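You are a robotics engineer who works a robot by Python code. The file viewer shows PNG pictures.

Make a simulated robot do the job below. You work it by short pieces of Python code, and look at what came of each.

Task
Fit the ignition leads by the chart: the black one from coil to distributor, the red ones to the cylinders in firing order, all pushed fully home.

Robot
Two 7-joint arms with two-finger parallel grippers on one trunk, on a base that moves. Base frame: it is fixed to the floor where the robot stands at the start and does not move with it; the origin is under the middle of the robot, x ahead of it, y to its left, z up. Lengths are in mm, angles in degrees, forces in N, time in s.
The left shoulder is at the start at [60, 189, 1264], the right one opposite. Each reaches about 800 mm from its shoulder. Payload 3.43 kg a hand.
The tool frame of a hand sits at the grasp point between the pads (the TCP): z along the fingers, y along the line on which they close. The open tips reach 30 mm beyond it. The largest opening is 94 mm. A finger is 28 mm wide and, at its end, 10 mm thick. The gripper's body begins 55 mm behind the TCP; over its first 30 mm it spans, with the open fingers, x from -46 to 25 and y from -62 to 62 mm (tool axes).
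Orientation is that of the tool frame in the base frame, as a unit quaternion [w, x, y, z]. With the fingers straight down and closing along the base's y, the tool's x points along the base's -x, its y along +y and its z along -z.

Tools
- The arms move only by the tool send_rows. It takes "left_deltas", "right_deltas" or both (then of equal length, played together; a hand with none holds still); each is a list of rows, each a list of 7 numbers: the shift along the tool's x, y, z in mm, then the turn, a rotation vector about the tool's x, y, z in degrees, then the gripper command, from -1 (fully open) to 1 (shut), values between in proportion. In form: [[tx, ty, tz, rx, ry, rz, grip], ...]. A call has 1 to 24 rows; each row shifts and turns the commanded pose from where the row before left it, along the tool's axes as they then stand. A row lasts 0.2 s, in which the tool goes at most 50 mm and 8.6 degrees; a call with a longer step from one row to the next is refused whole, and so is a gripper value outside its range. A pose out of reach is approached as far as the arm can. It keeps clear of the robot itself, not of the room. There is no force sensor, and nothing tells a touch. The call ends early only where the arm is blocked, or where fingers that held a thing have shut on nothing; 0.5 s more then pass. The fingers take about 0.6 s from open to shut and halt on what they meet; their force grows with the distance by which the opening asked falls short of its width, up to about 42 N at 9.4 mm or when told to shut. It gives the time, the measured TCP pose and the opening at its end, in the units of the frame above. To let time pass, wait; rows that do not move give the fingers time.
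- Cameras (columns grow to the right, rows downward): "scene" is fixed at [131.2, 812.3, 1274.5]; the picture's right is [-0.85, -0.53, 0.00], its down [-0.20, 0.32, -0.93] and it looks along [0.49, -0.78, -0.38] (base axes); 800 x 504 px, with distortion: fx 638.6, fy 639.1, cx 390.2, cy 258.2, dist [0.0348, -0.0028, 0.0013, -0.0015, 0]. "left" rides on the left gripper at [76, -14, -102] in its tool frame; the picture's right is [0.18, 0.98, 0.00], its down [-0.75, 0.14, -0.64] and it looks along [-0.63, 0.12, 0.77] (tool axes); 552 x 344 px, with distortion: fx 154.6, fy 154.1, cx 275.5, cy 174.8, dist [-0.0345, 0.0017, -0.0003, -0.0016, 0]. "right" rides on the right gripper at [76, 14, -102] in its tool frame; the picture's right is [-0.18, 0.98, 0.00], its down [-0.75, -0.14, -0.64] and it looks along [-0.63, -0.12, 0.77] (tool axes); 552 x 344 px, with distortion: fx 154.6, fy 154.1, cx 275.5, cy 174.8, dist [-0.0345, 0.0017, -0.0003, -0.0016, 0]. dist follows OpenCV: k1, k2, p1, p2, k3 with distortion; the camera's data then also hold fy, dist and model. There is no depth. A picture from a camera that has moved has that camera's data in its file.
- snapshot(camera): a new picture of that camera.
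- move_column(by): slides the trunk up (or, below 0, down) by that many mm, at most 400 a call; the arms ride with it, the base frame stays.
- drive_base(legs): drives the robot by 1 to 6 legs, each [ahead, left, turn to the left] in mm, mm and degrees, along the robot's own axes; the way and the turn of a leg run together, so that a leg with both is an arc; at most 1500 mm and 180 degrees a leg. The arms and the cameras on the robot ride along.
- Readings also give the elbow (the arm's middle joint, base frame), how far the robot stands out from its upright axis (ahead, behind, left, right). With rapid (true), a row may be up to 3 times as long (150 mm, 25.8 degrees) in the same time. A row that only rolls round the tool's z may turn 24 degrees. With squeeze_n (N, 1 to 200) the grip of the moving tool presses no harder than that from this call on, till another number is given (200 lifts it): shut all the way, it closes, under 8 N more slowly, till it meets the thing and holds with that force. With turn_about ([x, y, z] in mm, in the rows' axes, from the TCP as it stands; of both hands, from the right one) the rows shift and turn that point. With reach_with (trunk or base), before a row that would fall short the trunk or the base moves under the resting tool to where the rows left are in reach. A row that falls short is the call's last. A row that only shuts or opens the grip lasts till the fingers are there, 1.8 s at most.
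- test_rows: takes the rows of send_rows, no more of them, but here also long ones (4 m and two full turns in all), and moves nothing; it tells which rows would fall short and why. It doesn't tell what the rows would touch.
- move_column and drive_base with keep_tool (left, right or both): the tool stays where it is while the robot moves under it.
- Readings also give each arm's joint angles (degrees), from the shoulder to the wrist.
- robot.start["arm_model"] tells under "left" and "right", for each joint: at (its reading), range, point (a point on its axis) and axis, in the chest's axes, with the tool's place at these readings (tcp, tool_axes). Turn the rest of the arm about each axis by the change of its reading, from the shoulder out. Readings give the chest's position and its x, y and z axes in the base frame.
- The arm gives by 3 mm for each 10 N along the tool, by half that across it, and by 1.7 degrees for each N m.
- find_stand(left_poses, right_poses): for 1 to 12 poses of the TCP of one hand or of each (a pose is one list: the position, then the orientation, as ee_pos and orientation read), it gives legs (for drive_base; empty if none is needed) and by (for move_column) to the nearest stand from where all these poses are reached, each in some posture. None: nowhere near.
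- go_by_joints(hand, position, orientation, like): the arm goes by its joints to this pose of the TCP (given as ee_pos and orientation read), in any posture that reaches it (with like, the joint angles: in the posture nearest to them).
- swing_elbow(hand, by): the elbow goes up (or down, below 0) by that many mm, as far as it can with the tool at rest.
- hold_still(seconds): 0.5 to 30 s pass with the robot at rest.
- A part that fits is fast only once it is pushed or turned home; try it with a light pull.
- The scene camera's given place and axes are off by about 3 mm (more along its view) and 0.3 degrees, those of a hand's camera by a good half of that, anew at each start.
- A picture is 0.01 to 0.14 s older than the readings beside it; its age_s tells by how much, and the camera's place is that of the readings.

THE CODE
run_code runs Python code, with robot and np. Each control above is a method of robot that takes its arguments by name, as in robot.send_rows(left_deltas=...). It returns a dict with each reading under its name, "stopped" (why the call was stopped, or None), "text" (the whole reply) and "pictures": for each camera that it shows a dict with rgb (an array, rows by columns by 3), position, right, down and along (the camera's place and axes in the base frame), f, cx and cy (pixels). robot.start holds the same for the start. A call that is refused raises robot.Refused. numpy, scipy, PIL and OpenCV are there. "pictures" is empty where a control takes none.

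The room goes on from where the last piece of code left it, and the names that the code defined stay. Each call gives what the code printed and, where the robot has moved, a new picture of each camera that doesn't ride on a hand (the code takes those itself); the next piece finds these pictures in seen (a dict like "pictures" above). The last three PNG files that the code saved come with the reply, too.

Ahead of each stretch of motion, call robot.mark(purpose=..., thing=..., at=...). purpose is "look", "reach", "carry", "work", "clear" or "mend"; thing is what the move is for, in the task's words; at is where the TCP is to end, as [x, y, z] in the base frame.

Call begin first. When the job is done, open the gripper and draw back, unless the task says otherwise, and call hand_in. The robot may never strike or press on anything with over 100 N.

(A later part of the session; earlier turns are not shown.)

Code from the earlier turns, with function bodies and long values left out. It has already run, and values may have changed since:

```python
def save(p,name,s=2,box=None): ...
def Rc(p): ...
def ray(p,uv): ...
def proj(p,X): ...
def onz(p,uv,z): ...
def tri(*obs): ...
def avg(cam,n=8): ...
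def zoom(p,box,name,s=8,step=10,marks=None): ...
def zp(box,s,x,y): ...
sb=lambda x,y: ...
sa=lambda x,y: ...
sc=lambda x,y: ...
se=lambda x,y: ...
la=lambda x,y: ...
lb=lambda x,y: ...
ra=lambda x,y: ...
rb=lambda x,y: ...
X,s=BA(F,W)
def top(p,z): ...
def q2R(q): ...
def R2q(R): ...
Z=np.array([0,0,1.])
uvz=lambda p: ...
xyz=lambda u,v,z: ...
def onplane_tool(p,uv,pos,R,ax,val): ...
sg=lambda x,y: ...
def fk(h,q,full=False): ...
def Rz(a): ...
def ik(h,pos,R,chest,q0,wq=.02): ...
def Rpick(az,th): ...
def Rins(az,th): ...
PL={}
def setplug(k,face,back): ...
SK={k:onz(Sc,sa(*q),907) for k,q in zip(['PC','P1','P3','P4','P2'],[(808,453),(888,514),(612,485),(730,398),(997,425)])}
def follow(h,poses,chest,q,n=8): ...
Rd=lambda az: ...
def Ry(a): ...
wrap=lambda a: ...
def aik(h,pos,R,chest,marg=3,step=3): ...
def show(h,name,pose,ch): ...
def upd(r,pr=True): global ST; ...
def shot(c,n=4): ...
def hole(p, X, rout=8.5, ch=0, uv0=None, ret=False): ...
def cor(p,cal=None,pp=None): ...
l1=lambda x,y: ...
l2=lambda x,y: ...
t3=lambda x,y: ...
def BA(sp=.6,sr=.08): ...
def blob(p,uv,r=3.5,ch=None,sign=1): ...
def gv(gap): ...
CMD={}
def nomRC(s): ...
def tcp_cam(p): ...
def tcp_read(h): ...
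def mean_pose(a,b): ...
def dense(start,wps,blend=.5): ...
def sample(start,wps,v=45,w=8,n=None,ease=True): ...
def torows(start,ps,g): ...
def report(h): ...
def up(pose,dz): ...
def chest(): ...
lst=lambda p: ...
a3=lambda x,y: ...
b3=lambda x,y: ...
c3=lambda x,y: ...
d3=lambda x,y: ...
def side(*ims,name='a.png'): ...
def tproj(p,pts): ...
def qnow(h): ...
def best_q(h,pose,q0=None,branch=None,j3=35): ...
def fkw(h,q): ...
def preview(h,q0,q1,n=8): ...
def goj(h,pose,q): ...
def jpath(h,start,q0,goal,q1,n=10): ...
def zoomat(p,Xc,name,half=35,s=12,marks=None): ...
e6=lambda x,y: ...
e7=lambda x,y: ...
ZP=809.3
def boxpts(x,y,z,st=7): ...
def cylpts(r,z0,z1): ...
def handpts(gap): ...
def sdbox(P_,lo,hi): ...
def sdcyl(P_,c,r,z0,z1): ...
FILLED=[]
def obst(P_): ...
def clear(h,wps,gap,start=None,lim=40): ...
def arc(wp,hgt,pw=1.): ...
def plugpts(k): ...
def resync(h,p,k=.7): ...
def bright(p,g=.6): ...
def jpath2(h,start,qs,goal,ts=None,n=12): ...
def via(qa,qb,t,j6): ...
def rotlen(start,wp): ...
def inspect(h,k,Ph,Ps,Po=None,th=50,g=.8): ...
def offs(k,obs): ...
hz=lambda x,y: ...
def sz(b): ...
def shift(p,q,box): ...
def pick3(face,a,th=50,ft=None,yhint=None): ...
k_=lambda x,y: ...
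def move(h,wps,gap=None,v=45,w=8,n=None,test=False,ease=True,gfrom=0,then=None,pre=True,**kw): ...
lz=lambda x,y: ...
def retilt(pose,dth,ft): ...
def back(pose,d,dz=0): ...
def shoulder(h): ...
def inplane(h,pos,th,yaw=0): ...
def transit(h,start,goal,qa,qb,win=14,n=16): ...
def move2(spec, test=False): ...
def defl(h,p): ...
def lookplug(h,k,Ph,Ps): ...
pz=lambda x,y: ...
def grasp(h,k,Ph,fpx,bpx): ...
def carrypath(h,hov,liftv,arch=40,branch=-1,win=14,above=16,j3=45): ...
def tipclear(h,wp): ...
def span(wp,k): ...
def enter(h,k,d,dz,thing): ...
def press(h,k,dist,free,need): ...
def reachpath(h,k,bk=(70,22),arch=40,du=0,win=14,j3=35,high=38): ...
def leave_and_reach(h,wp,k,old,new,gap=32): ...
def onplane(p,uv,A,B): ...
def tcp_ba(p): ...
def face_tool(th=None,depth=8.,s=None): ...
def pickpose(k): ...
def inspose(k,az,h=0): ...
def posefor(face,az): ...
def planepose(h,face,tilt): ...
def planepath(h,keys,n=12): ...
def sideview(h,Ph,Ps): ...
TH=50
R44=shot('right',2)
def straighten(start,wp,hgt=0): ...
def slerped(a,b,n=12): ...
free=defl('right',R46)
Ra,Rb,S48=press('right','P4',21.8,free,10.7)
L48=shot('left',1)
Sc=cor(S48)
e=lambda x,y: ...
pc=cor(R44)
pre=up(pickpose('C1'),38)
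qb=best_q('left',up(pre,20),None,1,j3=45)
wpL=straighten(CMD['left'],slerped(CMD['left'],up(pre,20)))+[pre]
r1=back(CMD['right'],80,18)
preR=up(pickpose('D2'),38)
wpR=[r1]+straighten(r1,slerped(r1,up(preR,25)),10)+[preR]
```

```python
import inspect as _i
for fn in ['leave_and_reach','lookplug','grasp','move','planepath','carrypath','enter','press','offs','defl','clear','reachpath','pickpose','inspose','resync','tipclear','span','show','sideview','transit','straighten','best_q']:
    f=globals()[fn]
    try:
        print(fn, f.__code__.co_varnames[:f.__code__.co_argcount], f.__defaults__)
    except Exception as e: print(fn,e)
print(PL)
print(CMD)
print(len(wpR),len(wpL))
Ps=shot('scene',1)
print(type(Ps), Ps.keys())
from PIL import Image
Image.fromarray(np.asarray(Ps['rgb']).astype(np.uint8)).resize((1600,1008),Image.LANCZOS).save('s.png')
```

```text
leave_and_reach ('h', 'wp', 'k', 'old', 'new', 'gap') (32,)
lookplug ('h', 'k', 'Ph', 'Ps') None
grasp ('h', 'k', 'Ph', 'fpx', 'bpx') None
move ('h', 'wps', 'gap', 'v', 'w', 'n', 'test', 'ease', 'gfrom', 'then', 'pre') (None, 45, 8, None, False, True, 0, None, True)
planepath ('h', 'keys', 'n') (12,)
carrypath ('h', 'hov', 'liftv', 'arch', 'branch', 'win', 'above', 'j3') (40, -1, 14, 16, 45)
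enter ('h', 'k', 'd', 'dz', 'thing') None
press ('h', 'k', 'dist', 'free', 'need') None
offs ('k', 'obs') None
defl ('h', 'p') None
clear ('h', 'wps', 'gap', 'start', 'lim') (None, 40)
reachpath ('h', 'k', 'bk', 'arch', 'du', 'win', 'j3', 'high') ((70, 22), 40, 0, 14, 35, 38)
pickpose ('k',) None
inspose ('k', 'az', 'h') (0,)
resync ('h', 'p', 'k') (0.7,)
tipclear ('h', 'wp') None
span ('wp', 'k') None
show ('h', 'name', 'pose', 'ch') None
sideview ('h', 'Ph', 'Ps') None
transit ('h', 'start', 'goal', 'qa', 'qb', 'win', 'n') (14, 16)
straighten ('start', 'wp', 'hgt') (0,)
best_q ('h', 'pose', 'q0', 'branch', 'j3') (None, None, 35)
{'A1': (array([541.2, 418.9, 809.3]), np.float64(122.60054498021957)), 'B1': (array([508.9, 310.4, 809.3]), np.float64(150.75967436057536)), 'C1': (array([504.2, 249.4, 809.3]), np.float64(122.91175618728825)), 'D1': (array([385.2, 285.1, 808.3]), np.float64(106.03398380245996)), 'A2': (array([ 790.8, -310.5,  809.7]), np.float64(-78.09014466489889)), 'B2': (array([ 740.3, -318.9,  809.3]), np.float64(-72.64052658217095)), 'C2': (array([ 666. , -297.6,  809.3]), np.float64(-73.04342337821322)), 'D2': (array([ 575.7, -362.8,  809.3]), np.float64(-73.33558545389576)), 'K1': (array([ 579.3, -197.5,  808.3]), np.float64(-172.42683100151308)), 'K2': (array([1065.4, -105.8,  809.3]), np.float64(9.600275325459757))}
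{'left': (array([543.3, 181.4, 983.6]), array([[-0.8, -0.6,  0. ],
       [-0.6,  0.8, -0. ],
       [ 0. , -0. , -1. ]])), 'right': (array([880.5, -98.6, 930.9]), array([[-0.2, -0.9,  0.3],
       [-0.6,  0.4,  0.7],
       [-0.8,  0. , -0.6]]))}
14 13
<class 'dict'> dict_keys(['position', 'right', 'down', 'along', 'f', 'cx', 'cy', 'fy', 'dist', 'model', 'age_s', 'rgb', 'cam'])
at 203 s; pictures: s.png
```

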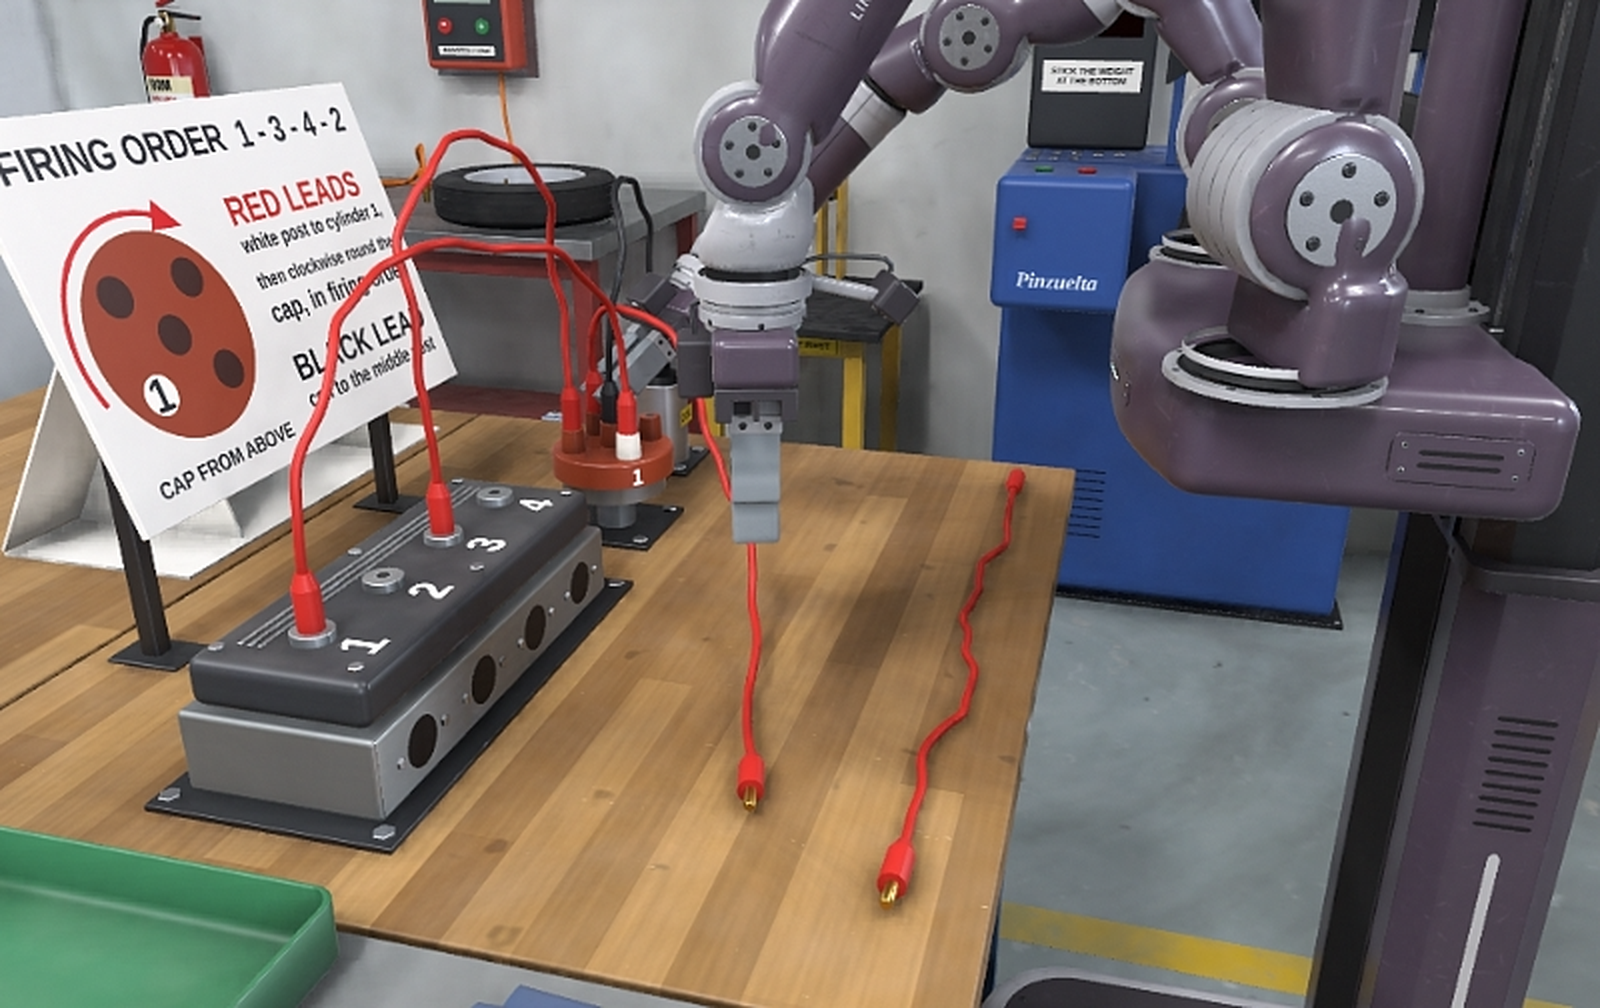

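```python
import dis
dis.dis(leave_and_reach)
for p in wpR: print(np.round(uvz(p[0])), np.round(p[1][:,2],2))
for p in wpL: print(np.round(uvz(p[0])), np.round(p[1][:,2],2))
```

```text
3           RESUME                   0

  4           LOAD_GLOBAL              1 (move + NULL)
              LOAD_FAST_LOAD_FAST      1 (h, wp)
              LOAD_CONST               1 (36)
              LOAD_CONST               2 (True)
              LOAD_GLOBAL              3 (pickpose + NULL)
              LOAD_FAST                2 (k)
              CALL                     1
              BUILD_LIST               1
              LOAD_CONST               3 (('gap', 'test', 'then'))
              CALL_KW                  5
              TO_BOOL
              POP_JUMP_IF_TRUE         1 (to L1)
              RETURN_CONST             4 (False)

  5   L1:     LOAD_GLOBAL              4 (robot)
              LOAD_ATTR                7 (mark + NULL|self)
              LOAD_CONST               5 ('clear')
              LOAD_FAST                3 (old)
              LOAD_GLOBAL              9 (lst + NULL)
              LOAD_FAST                1 (wp)
              LOAD_CONST               6 (0)
              BINARY_SUBSCR
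              LOAD_CONST               6 (0)
              BINARY_SUBSCR
              CALL                     1
              LOAD_CONST               7 (('purpose', 'thing', 'at'))
              CALL_KW                  3
              POP_TOP

  6           LOAD_GLOBAL              1 (move + NULL)
              LOAD_FAST                0 (h)
              LOAD_GLOBAL             11 (up + NULL)
              LOAD_GLOBAL             12 (CMD)
              LOAD_FAST                0 (h)
              BINARY_SUBSCR
              LOAD_CONST               8 (-1.8)
              CALL                     2
              BUILD_LIST               1
              LOAD_FAST                5 (gap)
              LOAD_CONST               9 (2)
              LOAD_CONST              10 (('gap', 'n'))
              CALL_KW                  4
              POP_TOP

  7           LOAD_GLOBAL              4 (robot)
              LOAD_ATTR                7 (mark + NULL|self)
              LOAD_CONST              11 ('reach')
              LOAD_FAST                4 (new)
              LOAD_GLOBAL              9 (lst + NULL)
              LOAD_GLOBAL              3 (pickpose + NULL)
              LOAD_FAST                2 (k)
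              CALL                     1
              LOAD_CONST               6 (0)
              BINARY_SUBSCR
              CALL                     1
              LOAD_CONST               7 (('purpose', 'thing', 'at'))
              CALL_KW                  3
              POP_TOP

  8           LOAD_GLOBAL              1 (move + NULL)
              LOAD_FAST_LOAD_FAST      1 (h, wp)
              LOAD_CONST               1 (36)
              LOAD_CONST              12 (3)
              LOAD_CONST              13 (('gap', 'gfrom'))
              CALL_KW                  4
              RETURN_VALUE
[ 770. -403.  949.] [ 0.3  0.7 -0.6]
[ 745. -410.  950.] [ 0.2  0.7 -0.7]
[ 719. -416.  951.] [ 0.2  0.6 -0.8]
[ 693. -422.  951.] [ 0.2  0.5 -0.9]
[ 667. -428.  950.] [ 0.2  0.3 -0.9]
[ 641. -434.  947.] [ 0.2  0.2 -1. ]
[ 615. -440.  943.] [ 0.1  0.1 -1. ]
[ 589. -445.  938.] [ 0.1 -0.  -1. ]
[ 562. -451.  932.] [ 0.1 -0.1 -1. ]
[ 535. -457.  924.] [ 0.1 -0.3 -0.9]
[ 508. -463.  915.] [ 0.1 -0.4 -0.9]
[ 480. -470.  906.] [ 0.2 -0.5 -0.8]
[ 452. -477.  895.] [ 0.2 -0.6 -0.8]
[ 452. -477.  870.] [ 0.2 -0.6 -0.8]
[574.  28. 976.] [-0.1  0.  -1. ]
[575.  32. 969.] [-0.1  0.  -1. ]
[576.  36. 962.] [-0.2  0.1 -1. ]
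[576.  39. 954.] [-0.2  0.1 -1. ]
[576.  43. 946.] [-0.3  0.1 -0.9]
[575.  46. 938.] [-0.3  0.2 -0.9]
[574.  50. 931.] [-0.3  0.3 -0.9]
[573.  53. 922.] [-0.4  0.3 -0.9]
[571.  57. 914.] [-0.4  0.4 -0.8]
[569.  61. 906.] [-0.4  0.4 -0.8]
[566.  65. 898.] [-0.4  0.5 -0.8]
[563.  70. 890.] [-0.3  0.5 -0.8]
[563.  70. 870.] [-0.3  0.5 -0.8]
at 203 s; pictures: none, as the robot has not moved
```

```python
r=leave_and_reach('right',wpR,'D2','red lead 4, distributor end','red lead 2, distributor end',gap=26)
print(r if not isinstance(r,dict) else r['stopped'])
Ps=shot('scene',3)
Image.fromarray(np.asarray(Ps['rgb']).astype(np.uint8)).resize((1600,1008),Image.LANCZOS).save('s.png')
```

```text
16 every row is in reach
right t 203.6 pos [879.8 -99.8 927.2] err [-0.7 -1.2 -1.9] rot [ 0.2 -0.   0.2] gap 25.9 q [3.8, 30.5, 70.0, 37.6, 84.6, 40.4, -123.3] chest 1159.1
right t 207.2 pos [ 565.9 -335.3  868.2] err [-0.9 -2.2 -2.1] rot [-0.2  0.1 -0. ] gap 36.2 q [-31.0, 5.0, 77.3, 99.7, -59.5, 39.1, 2.6] chest 1152.1
True
at 207 s; pictures: scene, s.png
```

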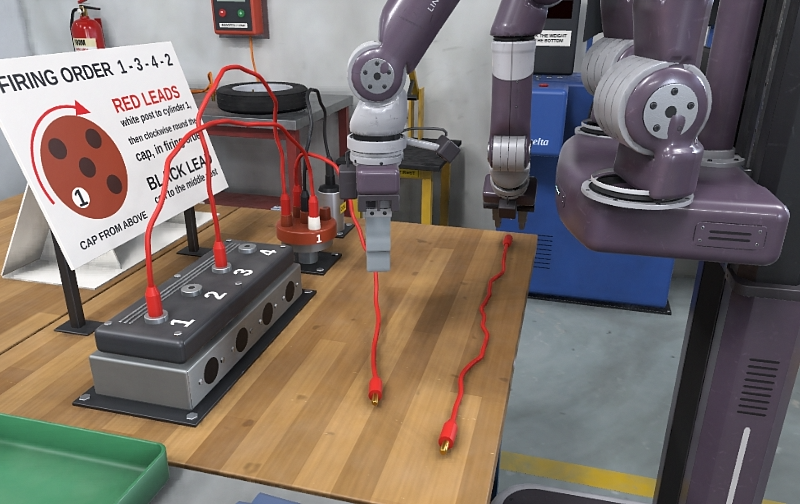

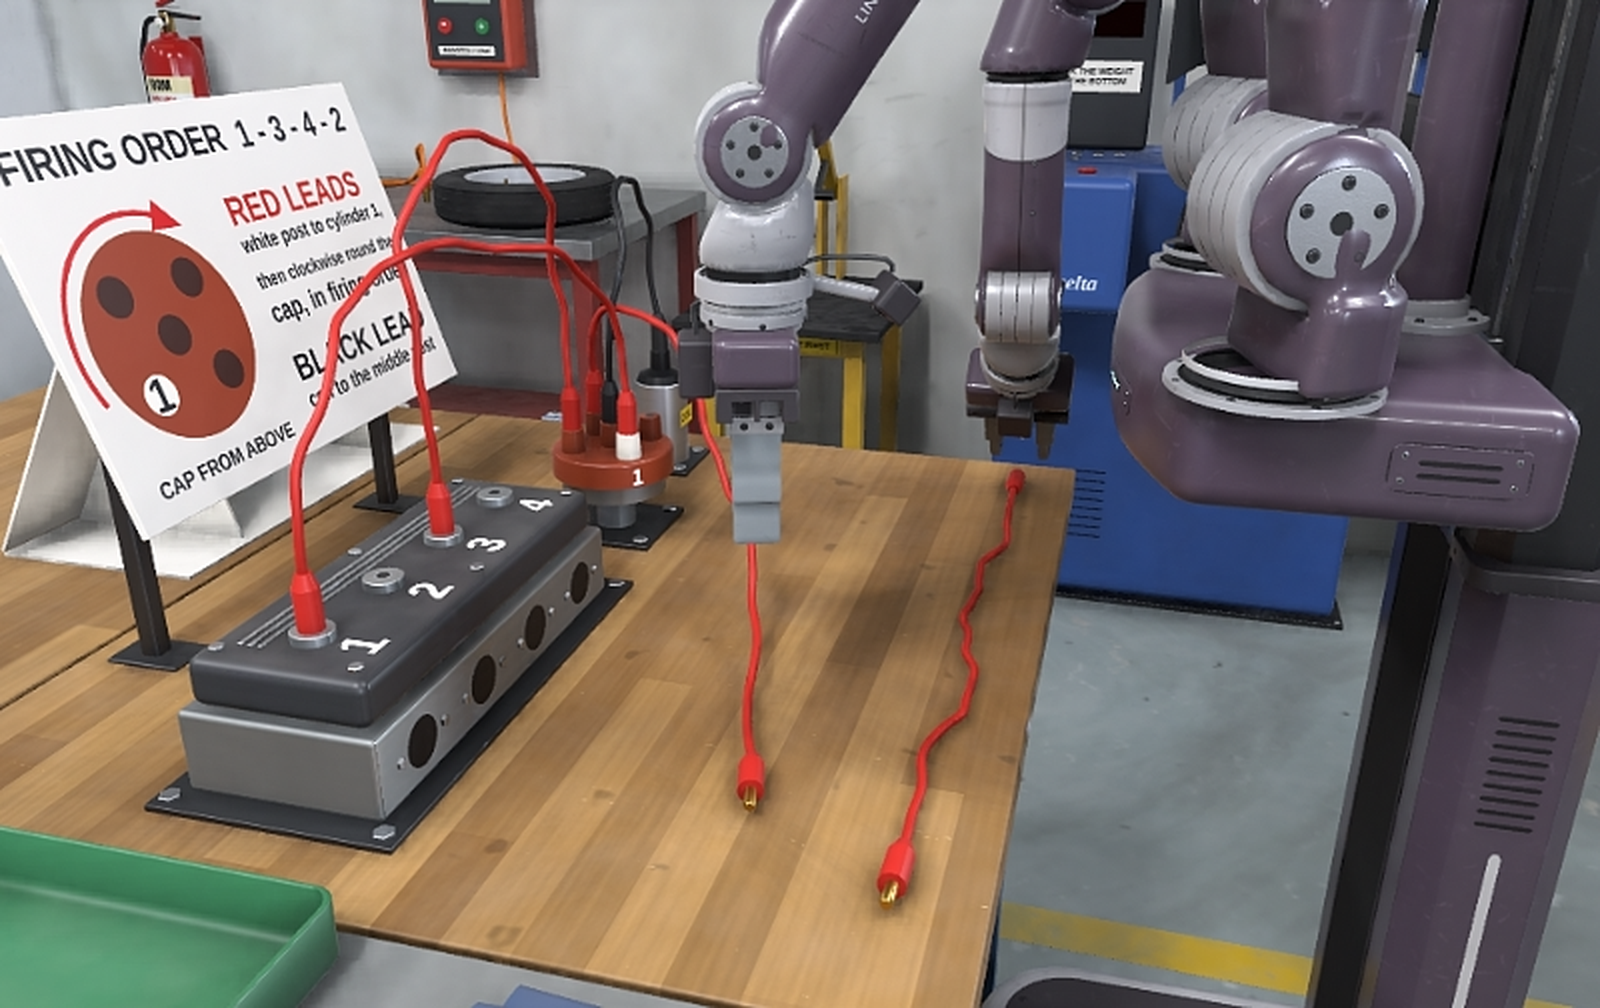

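```python
robot.mark(purpose='reach',thing='red lead 4, cylinder end',at=lst(pickpose('C1')[0]))
r=move('left',wpL,gap=36,then=[pickpose('C1')])
Ph=shot('left',3);Ps=shot('scene',3)
lookplug('left','C1',Ph,Ps)
```

```text
left t 210.5 pos [519.5 223.7 870.8] err [-1.6  0.4  0.5] rot [ 0.1 -0.1  0. ] gap 36.0 q [2.1, 26.0, 55.9, 83.6, -62.1, 44.9, -20.3] chest 1152.1
scene box 344 355
at 210 s; pictures: scene, a.png, h.png
```

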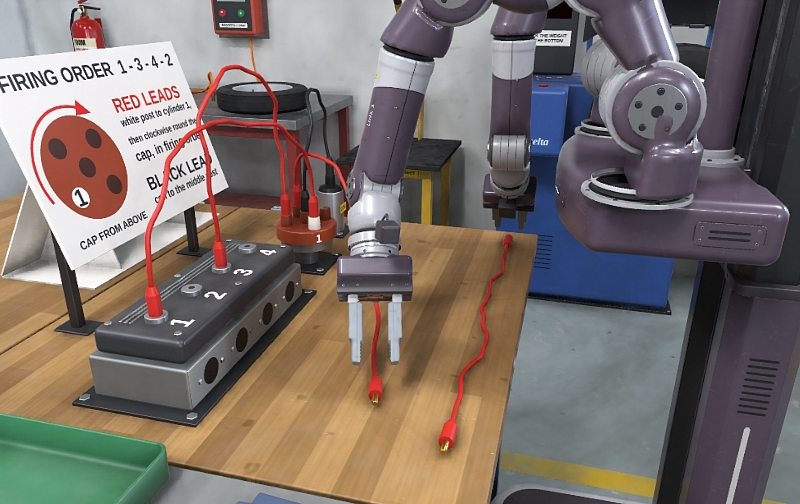

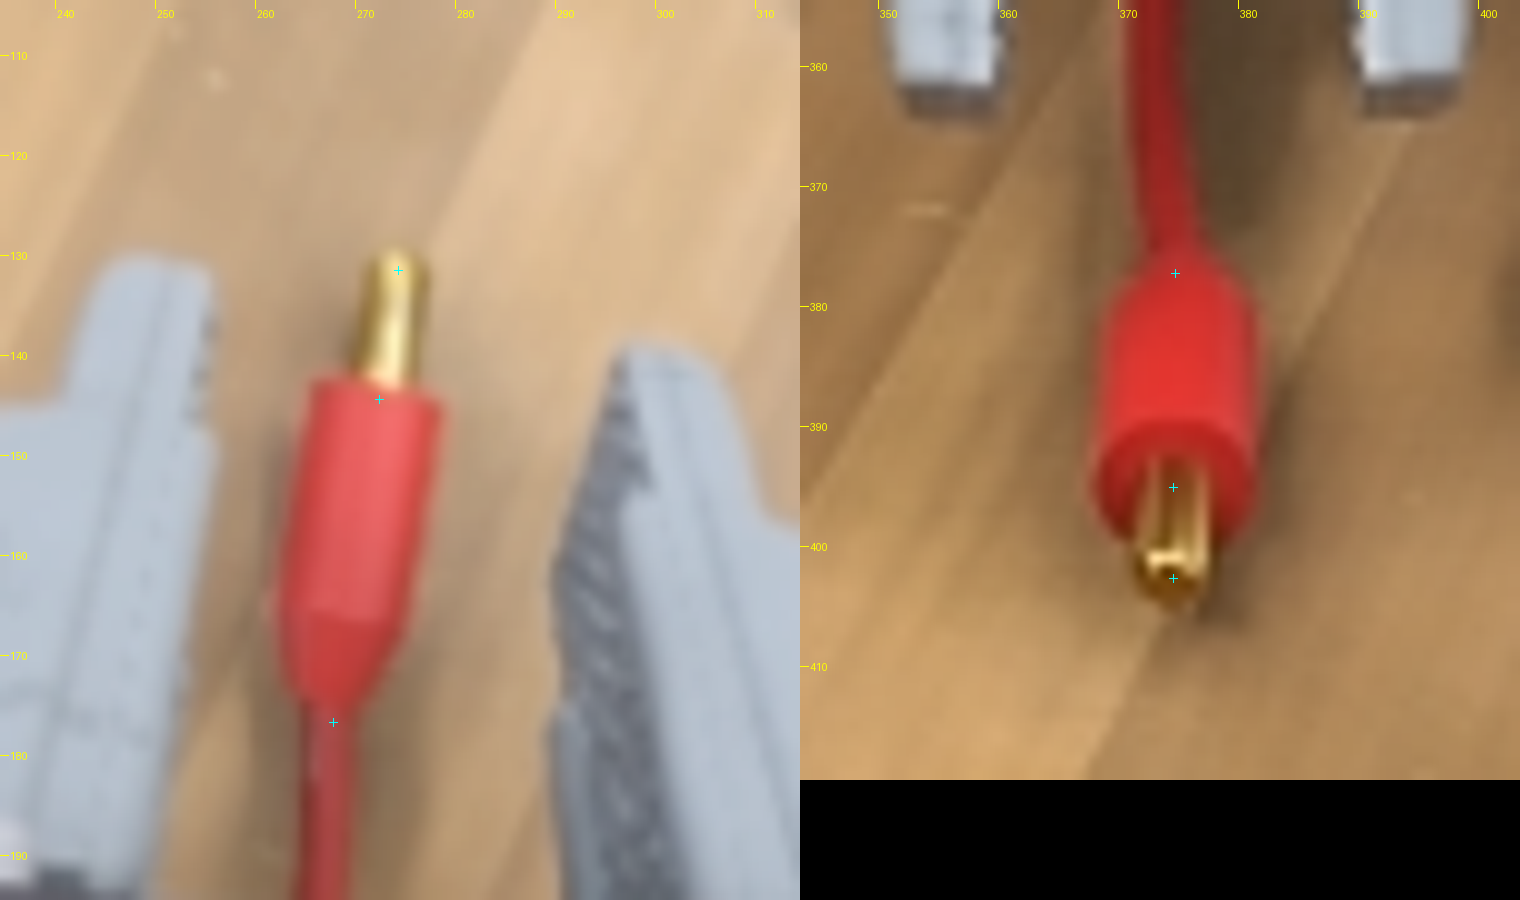

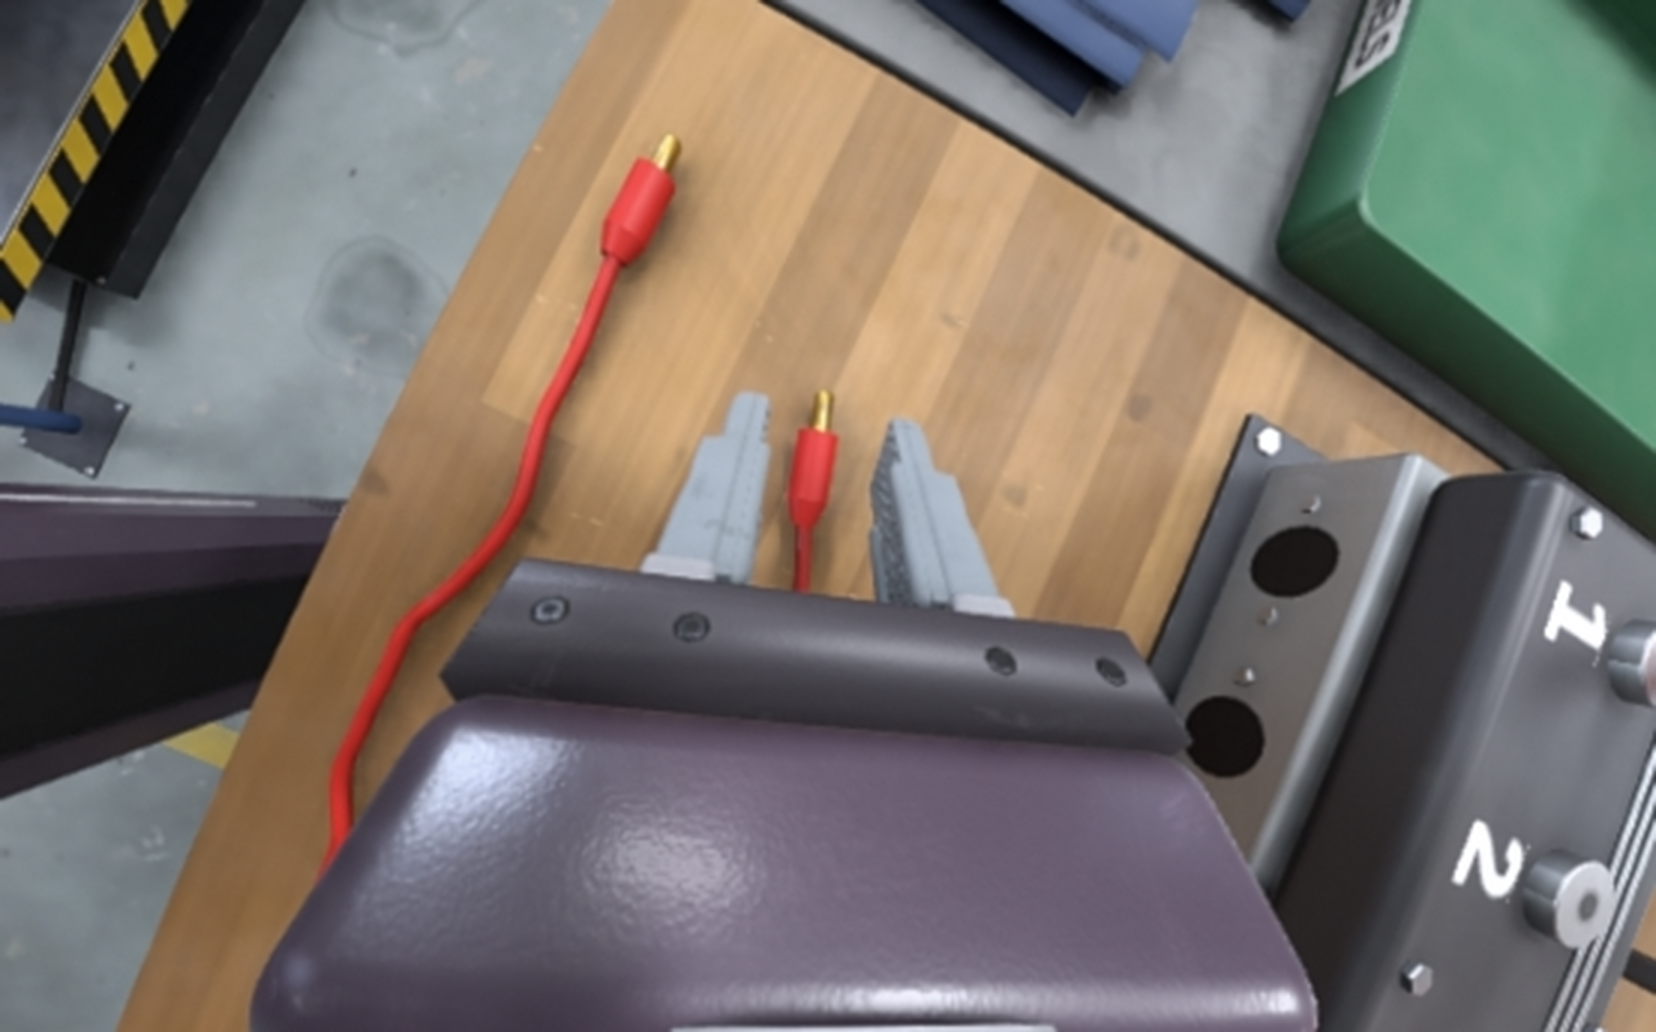

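```python
r=grasp('left','C1',Ph,(377,394),(331,715))
Ph=shot('left',3)
resync('left',Ph)
T,R=CMD['left']
c=uvz(SK['cyl4'])
print(uvz(T),c)
wp=[(T+xyz(8,-10,45),R)]+planepath('left',[(630,20,905,-4),(715,-60,937,16),(c[0]-25,c[1]+4,c[2]+40,48),(c[0],c[1],c[2]+27,TH)])
hov=wp[-1]
print(move('left',wp,test=True,then=[up(hov,-38)]))
for p in wp[::3]: print(np.round(uvz(p[0])), np.round(p[1][:,2],2))
try:
    print(clear('left',wp,15)); print(tipclear('left',wp))
except Exception as e: print(e)
```

```text
(array([503.5, 249.6, 809.3]), np.float64(122.97828301624811))
left t 211.5 pos [518.8 223.9 831.3] err [-2.2  0.6 -1. ] rot [ 0.1 -0.3  0.1] gap 36.0 q [2.1, 33.0, 57.6, 77.8, -64.8, 43.6, -16.5] chest 1152.1
left t 212.1 pos [518.6 224.1 831.8] err [-2.4  0.8 -0.5] rot [0.1 0.2 0. ] gap 15.5 q [1.9, 33.4, 57.4, 77.5, -64.7, 44.2, -16.6] chest 1152.1
[561.6  70.8 832.6] [ 826.2 -103.   904.1]
22 every row is in reach
True
[570.  61. 878.] [-0.3  0.5 -0.8]
[671. -17. 960.] [ 0.  0. -1.]
[714. -60. 976.] [ 0.3  0.1 -1. ]
[750. -87. 978.] [ 0.6  0.2 -0.8]
[ 803. -102.  962.] [ 0.7  0.2 -0.6]
{'table': (7.8, 'fing', '1/46'), 'engine': (34.2, 'fing', '46/46')}
None
tip {'table': 13.5, 'engine': 16.1}
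None
at 212 s; pictures: scene
```

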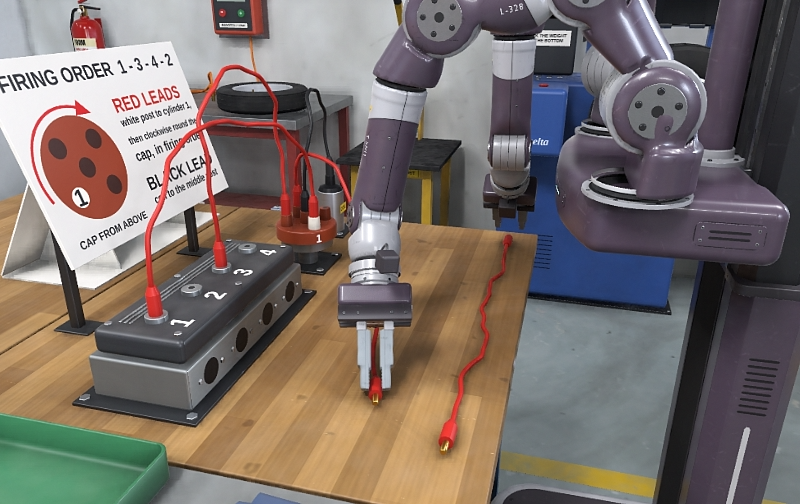

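```python
robot.mark(purpose='carry',thing='red lead 4, cylinder end',at=lst(up(hov,-27)[0]))
r=move('left',wp,then=[up(hov,-38)])
Ph=shot('left',4);Ps=shot('scene',4)
inspect('left','cyl4',Ph,Ps)
```

```text
left t 217.0 pos [804.2 121.2 959.2] err [ 4.1 -3.6 -2.9] rot [-0.1 -0.2 -0.1] gap 15.5 q [-5.2, 18.9, 57.0, 73.6, 1.8, -19.9, -1.3] chest 1152.1
scene box 224 215
at 217 s; pictures: scene, a.png
```

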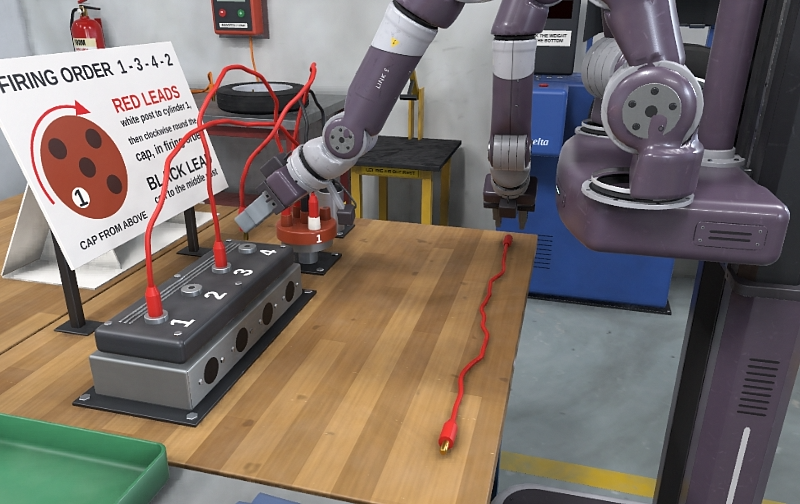

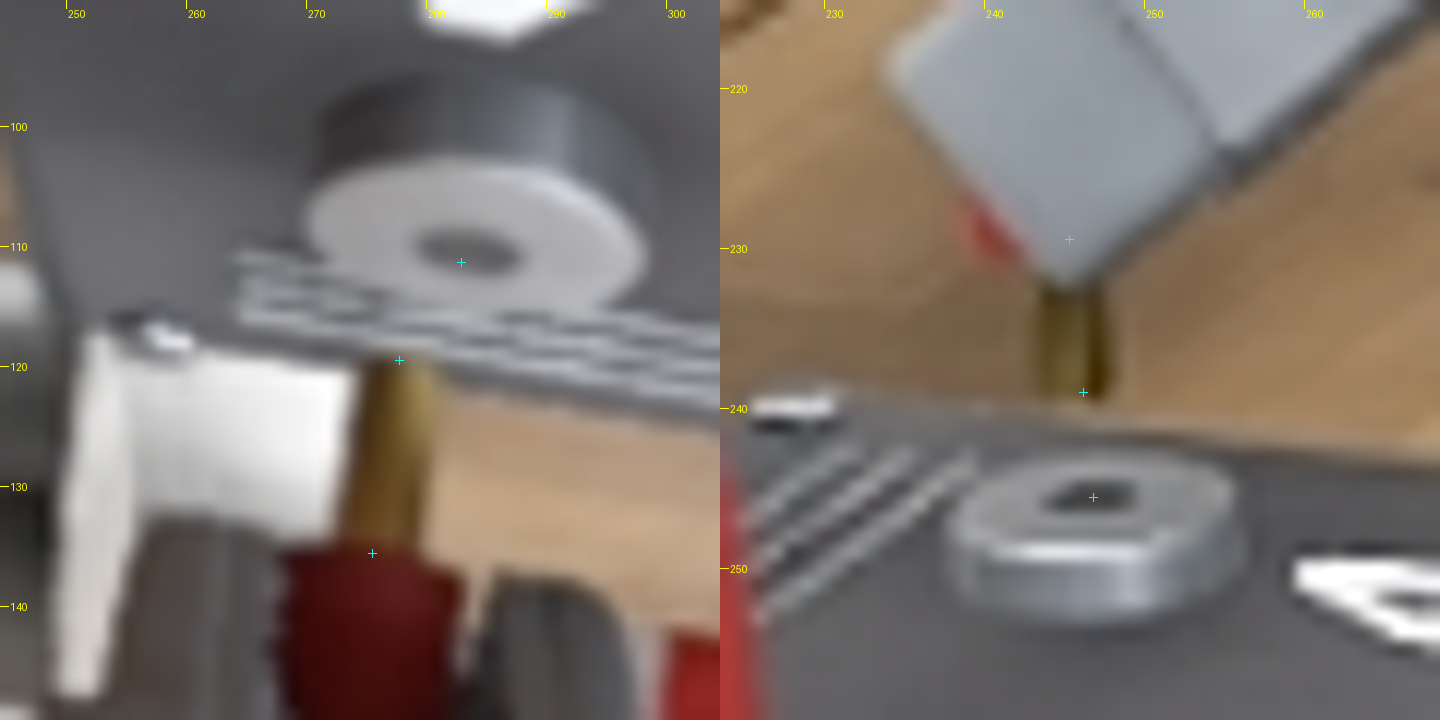

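```python
s_=sz((224,215))
d=offs('cyl4',[(Ph,hz(400,359),hz(470,253)),(Ps,s_(1073,398),s_(1090,496))])
free=defl('left',Ph)
print(d,free)
sideview('left',Ph,Ps)
Image.fromarray(np.asarray(Ps['rgb']).astype(np.uint8)).crop((130,30,430,300)).resize((1350,1215),Image.LANCZOS).save('s.png')
dis.dis(enter)
```

```text
lateral [4.42, -0.76] shift [-4.26, 3.13]
[-4.3  3.1  0. ] -2.776098053571218
  2           RESUME                   0

  3           LOAD_GLOBAL              0 (CMD)
              LOAD_FAST                0 (h)
              BINARY_SUBSCR
              UNPACK_SEQUENCE          2
              STORE_FAST_STORE_FAST   86 (T, R)
              LOAD_FAST_LOAD_FAST     82 (T, d)
              BINARY_OP                0 (+)
              STORE_FAST               5 (T)

  4           LOAD_GLOBAL              2 (robot)
              LOAD_ATTR                5 (mark + NULL|self)
              LOAD_CONST               1 ('work')
              LOAD_FAST                4 (thing)
              LOAD_GLOBAL              7 (lst + NULL)
              LOAD_FAST_LOAD_FAST     83 (T, dz)
              LOAD_CONST               2 (11)
              BINARY_OP                0 (+)
              LOAD_GLOBAL              8 (Z)
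              BINARY_OP                5 (*)
              BINARY_OP               10 (-)
              CALL                     1
              LOAD_CONST               3 (('purpose', 'thing', 'at'))
              CALL_KW                  3
              POP_TOP

  5           LOAD_GLOBAL             11 (move + NULL)
              LOAD_FAST_LOAD_FAST      5 (h, T)
              LOAD_CONST               4 (2)
              LOAD_GLOBAL              8 (Z)
              BINARY_OP                5 (*)
              BINARY_OP               10 (-)
              LOAD_FAST                6 (R)
              BUILD_TUPLE              2
              LOAD_FAST                5 (T)
              LOAD_CONST               5 (5)
              LOAD_GLOBAL              8 (Z)
              BINARY_OP                5 (*)
              BINARY_OP               10 (-)
              LOAD_FAST                6 (R)
              BUILD_TUPLE              2
              LOAD_FAST_LOAD_FAST     83 (T, dz)
              LOAD_GLOBAL              8 (Z)
              BINARY_OP                5 (*)
              BINARY_OP               10 (-)
              LOAD_FAST                6 (R)
              BUILD_TUPLE              2
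              BUILD_LIST               3
              LOAD_CONST               5 (5)
              LOAD_CONST               6 (False)
              LOAD_CONST               7 (('v', 'pre'))
              CALL_KW                  4
              POP_TOP

  6           LOAD_GLOBAL             13 (shot + NULL)
              LOAD_FAST                0 (h)
              LOAD_CONST               8 (1)
              CALL                     2
              STORE_FAST               7 (a)
              LOAD_GLOBAL             13 (shot + NULL)
              LOAD_CONST               9 ('scene')
              LOAD_CONST               8 (1)
              CALL                     2
              STORE_FAST               8 (s)
              LOAD_GLOBAL             15 (print + NULL)
              LOAD_GLOBAL             17 (tcp_cam + NULL)
              LOAD_FAST                7 (a)
              CALL                     1
              LOAD_CONST              10 (0)
              BINARY_SUBSCR
              LOAD_GLOBAL              0 (CMD)
              LOAD_FAST                0 (h)
              BINARY_SUBSCR
              LOAD_CONST              10 (0)
              BINARY_SUBSCR
              BINARY_OP               10 (-)
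              CALL                     1
              POP_TOP
              LOAD_FAST_LOAD_FAST    120 (a, s)
              BUILD_TUPLE              2
              RETURN_VALUE
at 217 s; pictures: c.png, s.png
```

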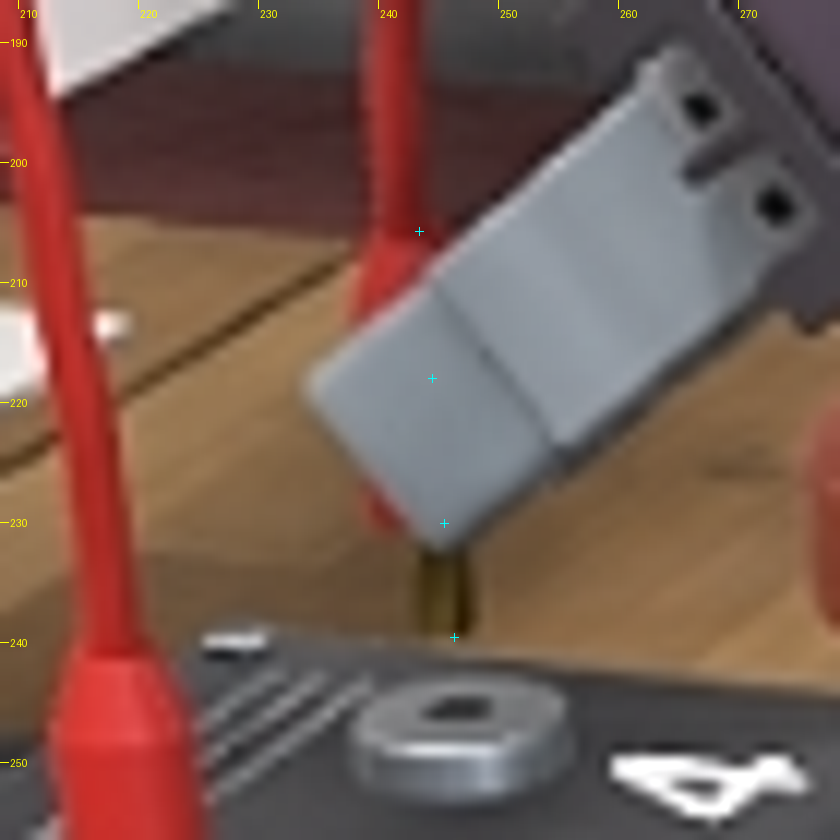

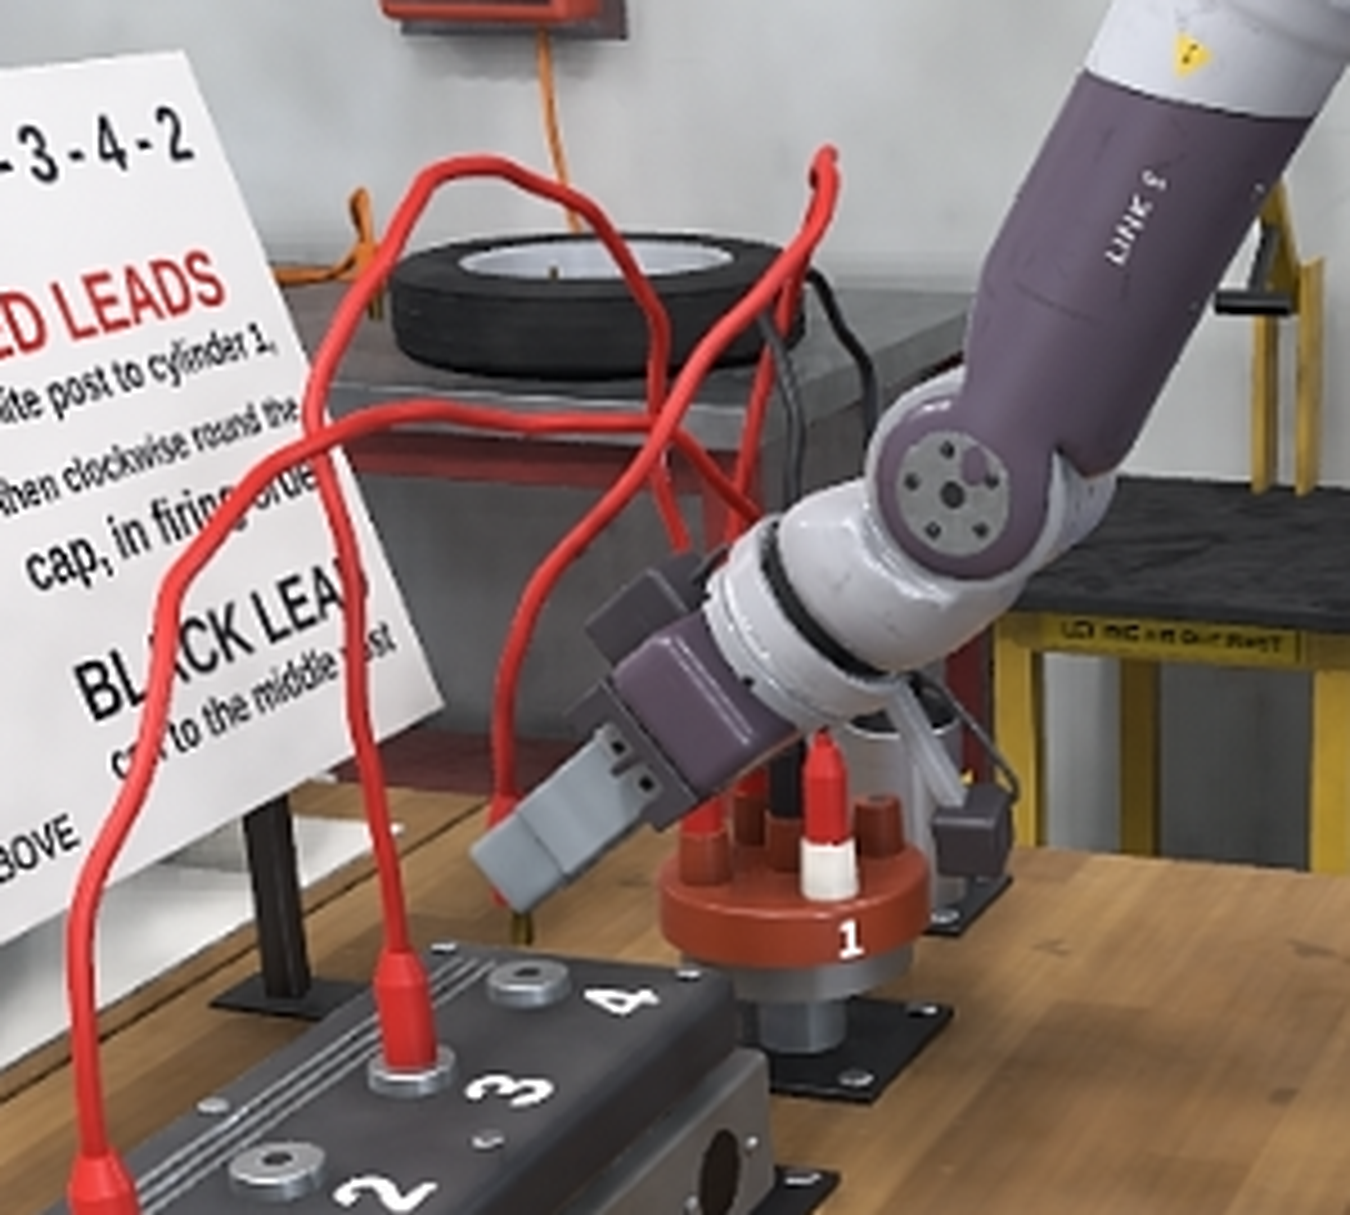

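```python
T,R=CMD['left']
r=move('left',[(T+d-5*Z,R)],v=5,pre=False)
Ph=shot('left',4);Ps=shot('scene',4)
inspect('left','cyl4',Ph,Ps)
```

```text
left t 218.2 pos [797.  125.7 954.8] err [ 1.2 -2.2 -2.3] rot [-0.2 -0.2  0.1] gap 15.5 q [-4.3, 18.6, 57.7, 74.2, -0.2, -20.8, 0.0] chest 1152.1
scene box 224 215
at 218 s; pictures: scene, a.png
```

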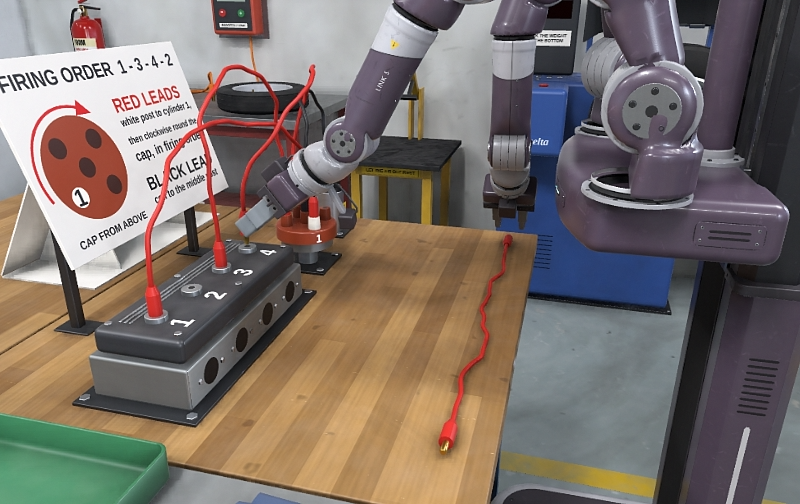

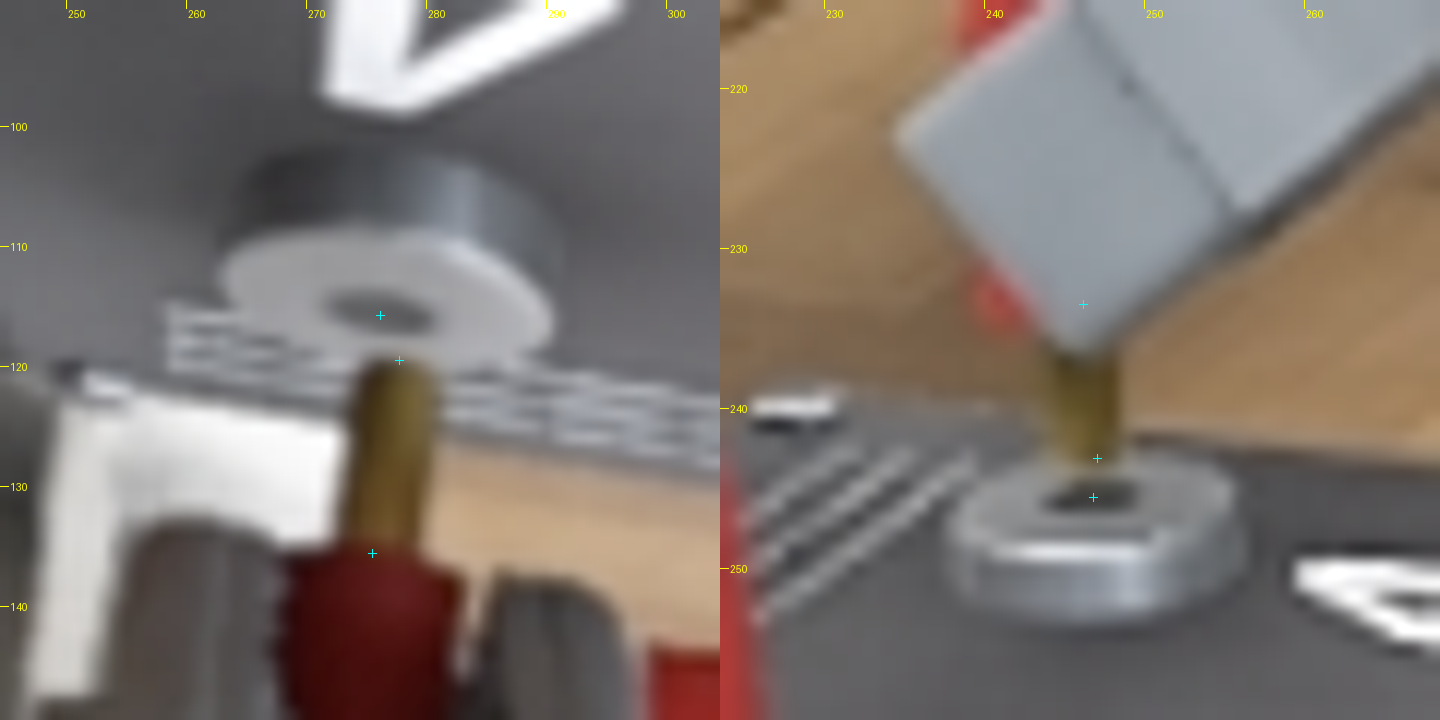

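```python
d=offs('cyl4',[(Ph,hz(399,359),hz(381,312)),(Ps,s_(1086,470),s_(1090,496))])
free=defl('left',Ph)
print(d,free)
dis.dis(press)
```

```text
lateral [-2.01, -0.15] shift [1.45, -1.65]
[ 1.5 -1.6  0. ] -2.017383974362019
   2           RESUME                   0

   3           LOAD_GLOBAL              1 (defl + NULL)
               LOAD_FAST                0 (h)
               LOAD_GLOBAL              3 (shot + NULL)
               LOAD_FAST                0 (h)
               LOAD_CONST               1 (1)
               CALL                     2
               CALL                     2
               LOAD_FAST                3 (free)
               BINARY_OP               10 (-)
               STORE_FAST               5 (e0)

   4           LOAD_GLOBAL              5 (move + NULL)
               LOAD_FAST                0 (h)
               LOAD_GLOBAL              7 (back + NULL)
               LOAD_GLOBAL              8 (CMD)
               LOAD_FAST                0 (h)
               BINARY_SUBSCR
               LOAD_CONST               2 (-0.7)
               LOAD_FAST                2 (dist)
               UNARY_NEGATIVE
               CALL                     3
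               BUILD_LIST               1
               LOAD_CONST               3 (5)
               LOAD_CONST               4 (False)
               LOAD_CONST               5 (('v', 'pre'))
               CALL_KW                  4
               POP_TOP

   5           LOAD_GLOBAL              3 (shot + NULL)
               LOAD_FAST                0 (h)
               LOAD_CONST               1 (1)
               CALL                     2
               STORE_FAST               6 (a)
               LOAD_GLOBAL              1 (defl + NULL)
               LOAD_FAST_LOAD_FAST      6 (h, a)
               CALL                     2
               LOAD_FAST                3 (free)
               BINARY_OP               10 (-)
               STORE_FAST               7 (e)
               LOAD_GLOBAL             11 (print + NULL)
               LOAD_CONST               6 ('give')
               LOAD_GLOBAL             13 (round + NULL)
               LOAD_FAST                7 (e)
               LOAD_CONST               1 (1)
               CALL                     2
               LOAD_CONST               7 ('travel')
               LOAD_GLOBAL             13 (round + NULL)
               LOAD_FAST_LOAD_FAST     39 (dist, e)
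               BINARY_OP               10 (-)
               LOAD_FAST                5 (e0)
               BINARY_OP                0 (+)
               LOAD_CONST               1 (1)
               CALL                     2
               CALL                     4
               POP_TOP

   6           LOAD_FAST_LOAD_FAST     39 (dist, e)
               BINARY_OP               10 (-)
               LOAD_FAST                5 (e0)
               BINARY_OP                0 (+)
               LOAD_FAST                4 (need)
               COMPARE_OP              18 (bool(<))
               POP_JUMP_IF_FALSE       39 (to L1)

   7           LOAD_GLOBAL             11 (print + NULL)
               LOAD_CONST               8 ('not home yet?')
               CALL                     1
               POP_TOP
               LOAD_GLOBAL             15 (inspect + NULL)
               LOAD_FAST_LOAD_FAST      1 (h, k)
               LOAD_FAST                6 (a)
               LOAD_GLOBAL              3 (shot + NULL)
               LOAD_CONST               9 ('scene')
               LOAD_CONST               1 (1)
               CALL                     2
               CALL                     4
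               POP_TOP
               LOAD_FAST                6 (a)
               LOAD_CONST               0 (None)
               LOAD_CONST               0 (None)
               BUILD_TUPLE              3
               RETURN_VALUE

   8   L1:     LOAD_GLOBAL              5 (move + NULL)
               LOAD_FAST                0 (h)
               LOAD_GLOBAL              7 (back + NULL)
               LOAD_GLOBAL              8 (CMD)
               LOAD_FAST                0 (h)
               BINARY_SUBSCR
               LOAD_CONST              10 (0.7)
               LOAD_FAST                7 (e)
               LOAD_CONST              11 (2)
               BINARY_OP                0 (+)
               CALL                     3
               BUILD_LIST               1
               LOAD_CONST              12 (6)
               LOAD_CONST               4 (False)
               LOAD_CONST               5 (('v', 'pre'))
               CALL_KW                  4
               POP_TOP

   9           LOAD_GLOBAL              3 (shot + NULL)
               LOAD_FAST                0 (h)
               LOAD_CONST               1 (1)
               CALL                     2
               STORE_FAST               8 (b)
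               LOAD_GLOBAL              3 (shot + NULL)
               LOAD_CONST               9 ('scene')
               LOAD_CONST              11 (2)
               CALL                     2
               STORE_FAST               9 (s)
               LOAD_GLOBAL             11 (print + NULL)
               LOAD_CONST              13 ('pull')
               LOAD_GLOBAL             13 (round + NULL)
               LOAD_GLOBAL              1 (defl + NULL)
               LOAD_FAST_LOAD_FAST      8 (h, b)
               CALL                     2
               LOAD_FAST                3 (free)
               BINARY_OP               10 (-)
               LOAD_CONST               1 (1)
               CALL                     2
               LOAD_GLOBAL             17 (shift + NULL)
               LOAD_FAST_LOAD_FAST    104 (a, b)
               LOAD_CONST              14 ((262, 112, 288, 132))
               CALL                     3
               CALL                     3
               POP_TOP

  10           LOAD_GLOBAL             19 (side + NULL)
               LOAD_FAST_LOAD_FAST    104 (a, b)
               BUILD_TUPLE              2
               GET_ITER
               LOAD_FAST_AND_CLEAR     10 (p)
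               SWAP                     2
       L2:     BUILD_LIST               0
               SWAP                     2
               GET_ITER
       L3:     FOR_ITER                27 (to L4)
               STORE_FAST              10 (p)
               LOAD_GLOBAL             21 (zoom + NULL)
               LOAD_GLOBAL             23 (bright + NULL)
               LOAD_FAST               10 (p)
               LOAD_CONST              10 (0.7)
               CALL                     2
               LOAD_CONST              15 ((252, 100, 302, 150))
               LOAD_CONST               0 (None)
               LOAD_CONST              16 (14)
               CALL                     4
               LIST_APPEND              2
               JUMP_BACKWARD           29 (to L3)
       L4:     END_FOR
               POP_TOP
       L5:     SWAP                     2
               STORE_FAST              10 (p)
               LOAD_CONST              17 ('name')
               LOAD_CONST              18 ('b.png')
               BUILD_MAP                1
               CALL_FUNCTION_EX         1
               POP_TOP
               LOAD_GLOBAL             15 (inspect + NULL)
               LOAD_FAST_LOAD_FAST      1 (h, k)
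               LOAD_FAST_LOAD_FAST    137 (b, s)
               CALL                     4
               POP_TOP
               LOAD_FAST_LOAD_FAST    104 (a, b)
               LOAD_FAST                9 (s)
               BUILD_TUPLE              3
               RETURN_VALUE

  --   L6:     SWAP                     2
               POP_TOP

  10           SWAP                     2
               STORE_FAST              10 (p)
               RERAISE                  0
ExceptionTable:
  L2 to L5 -> L6 [4]
at 218 s; pictures: none, as the robot has not moved
```

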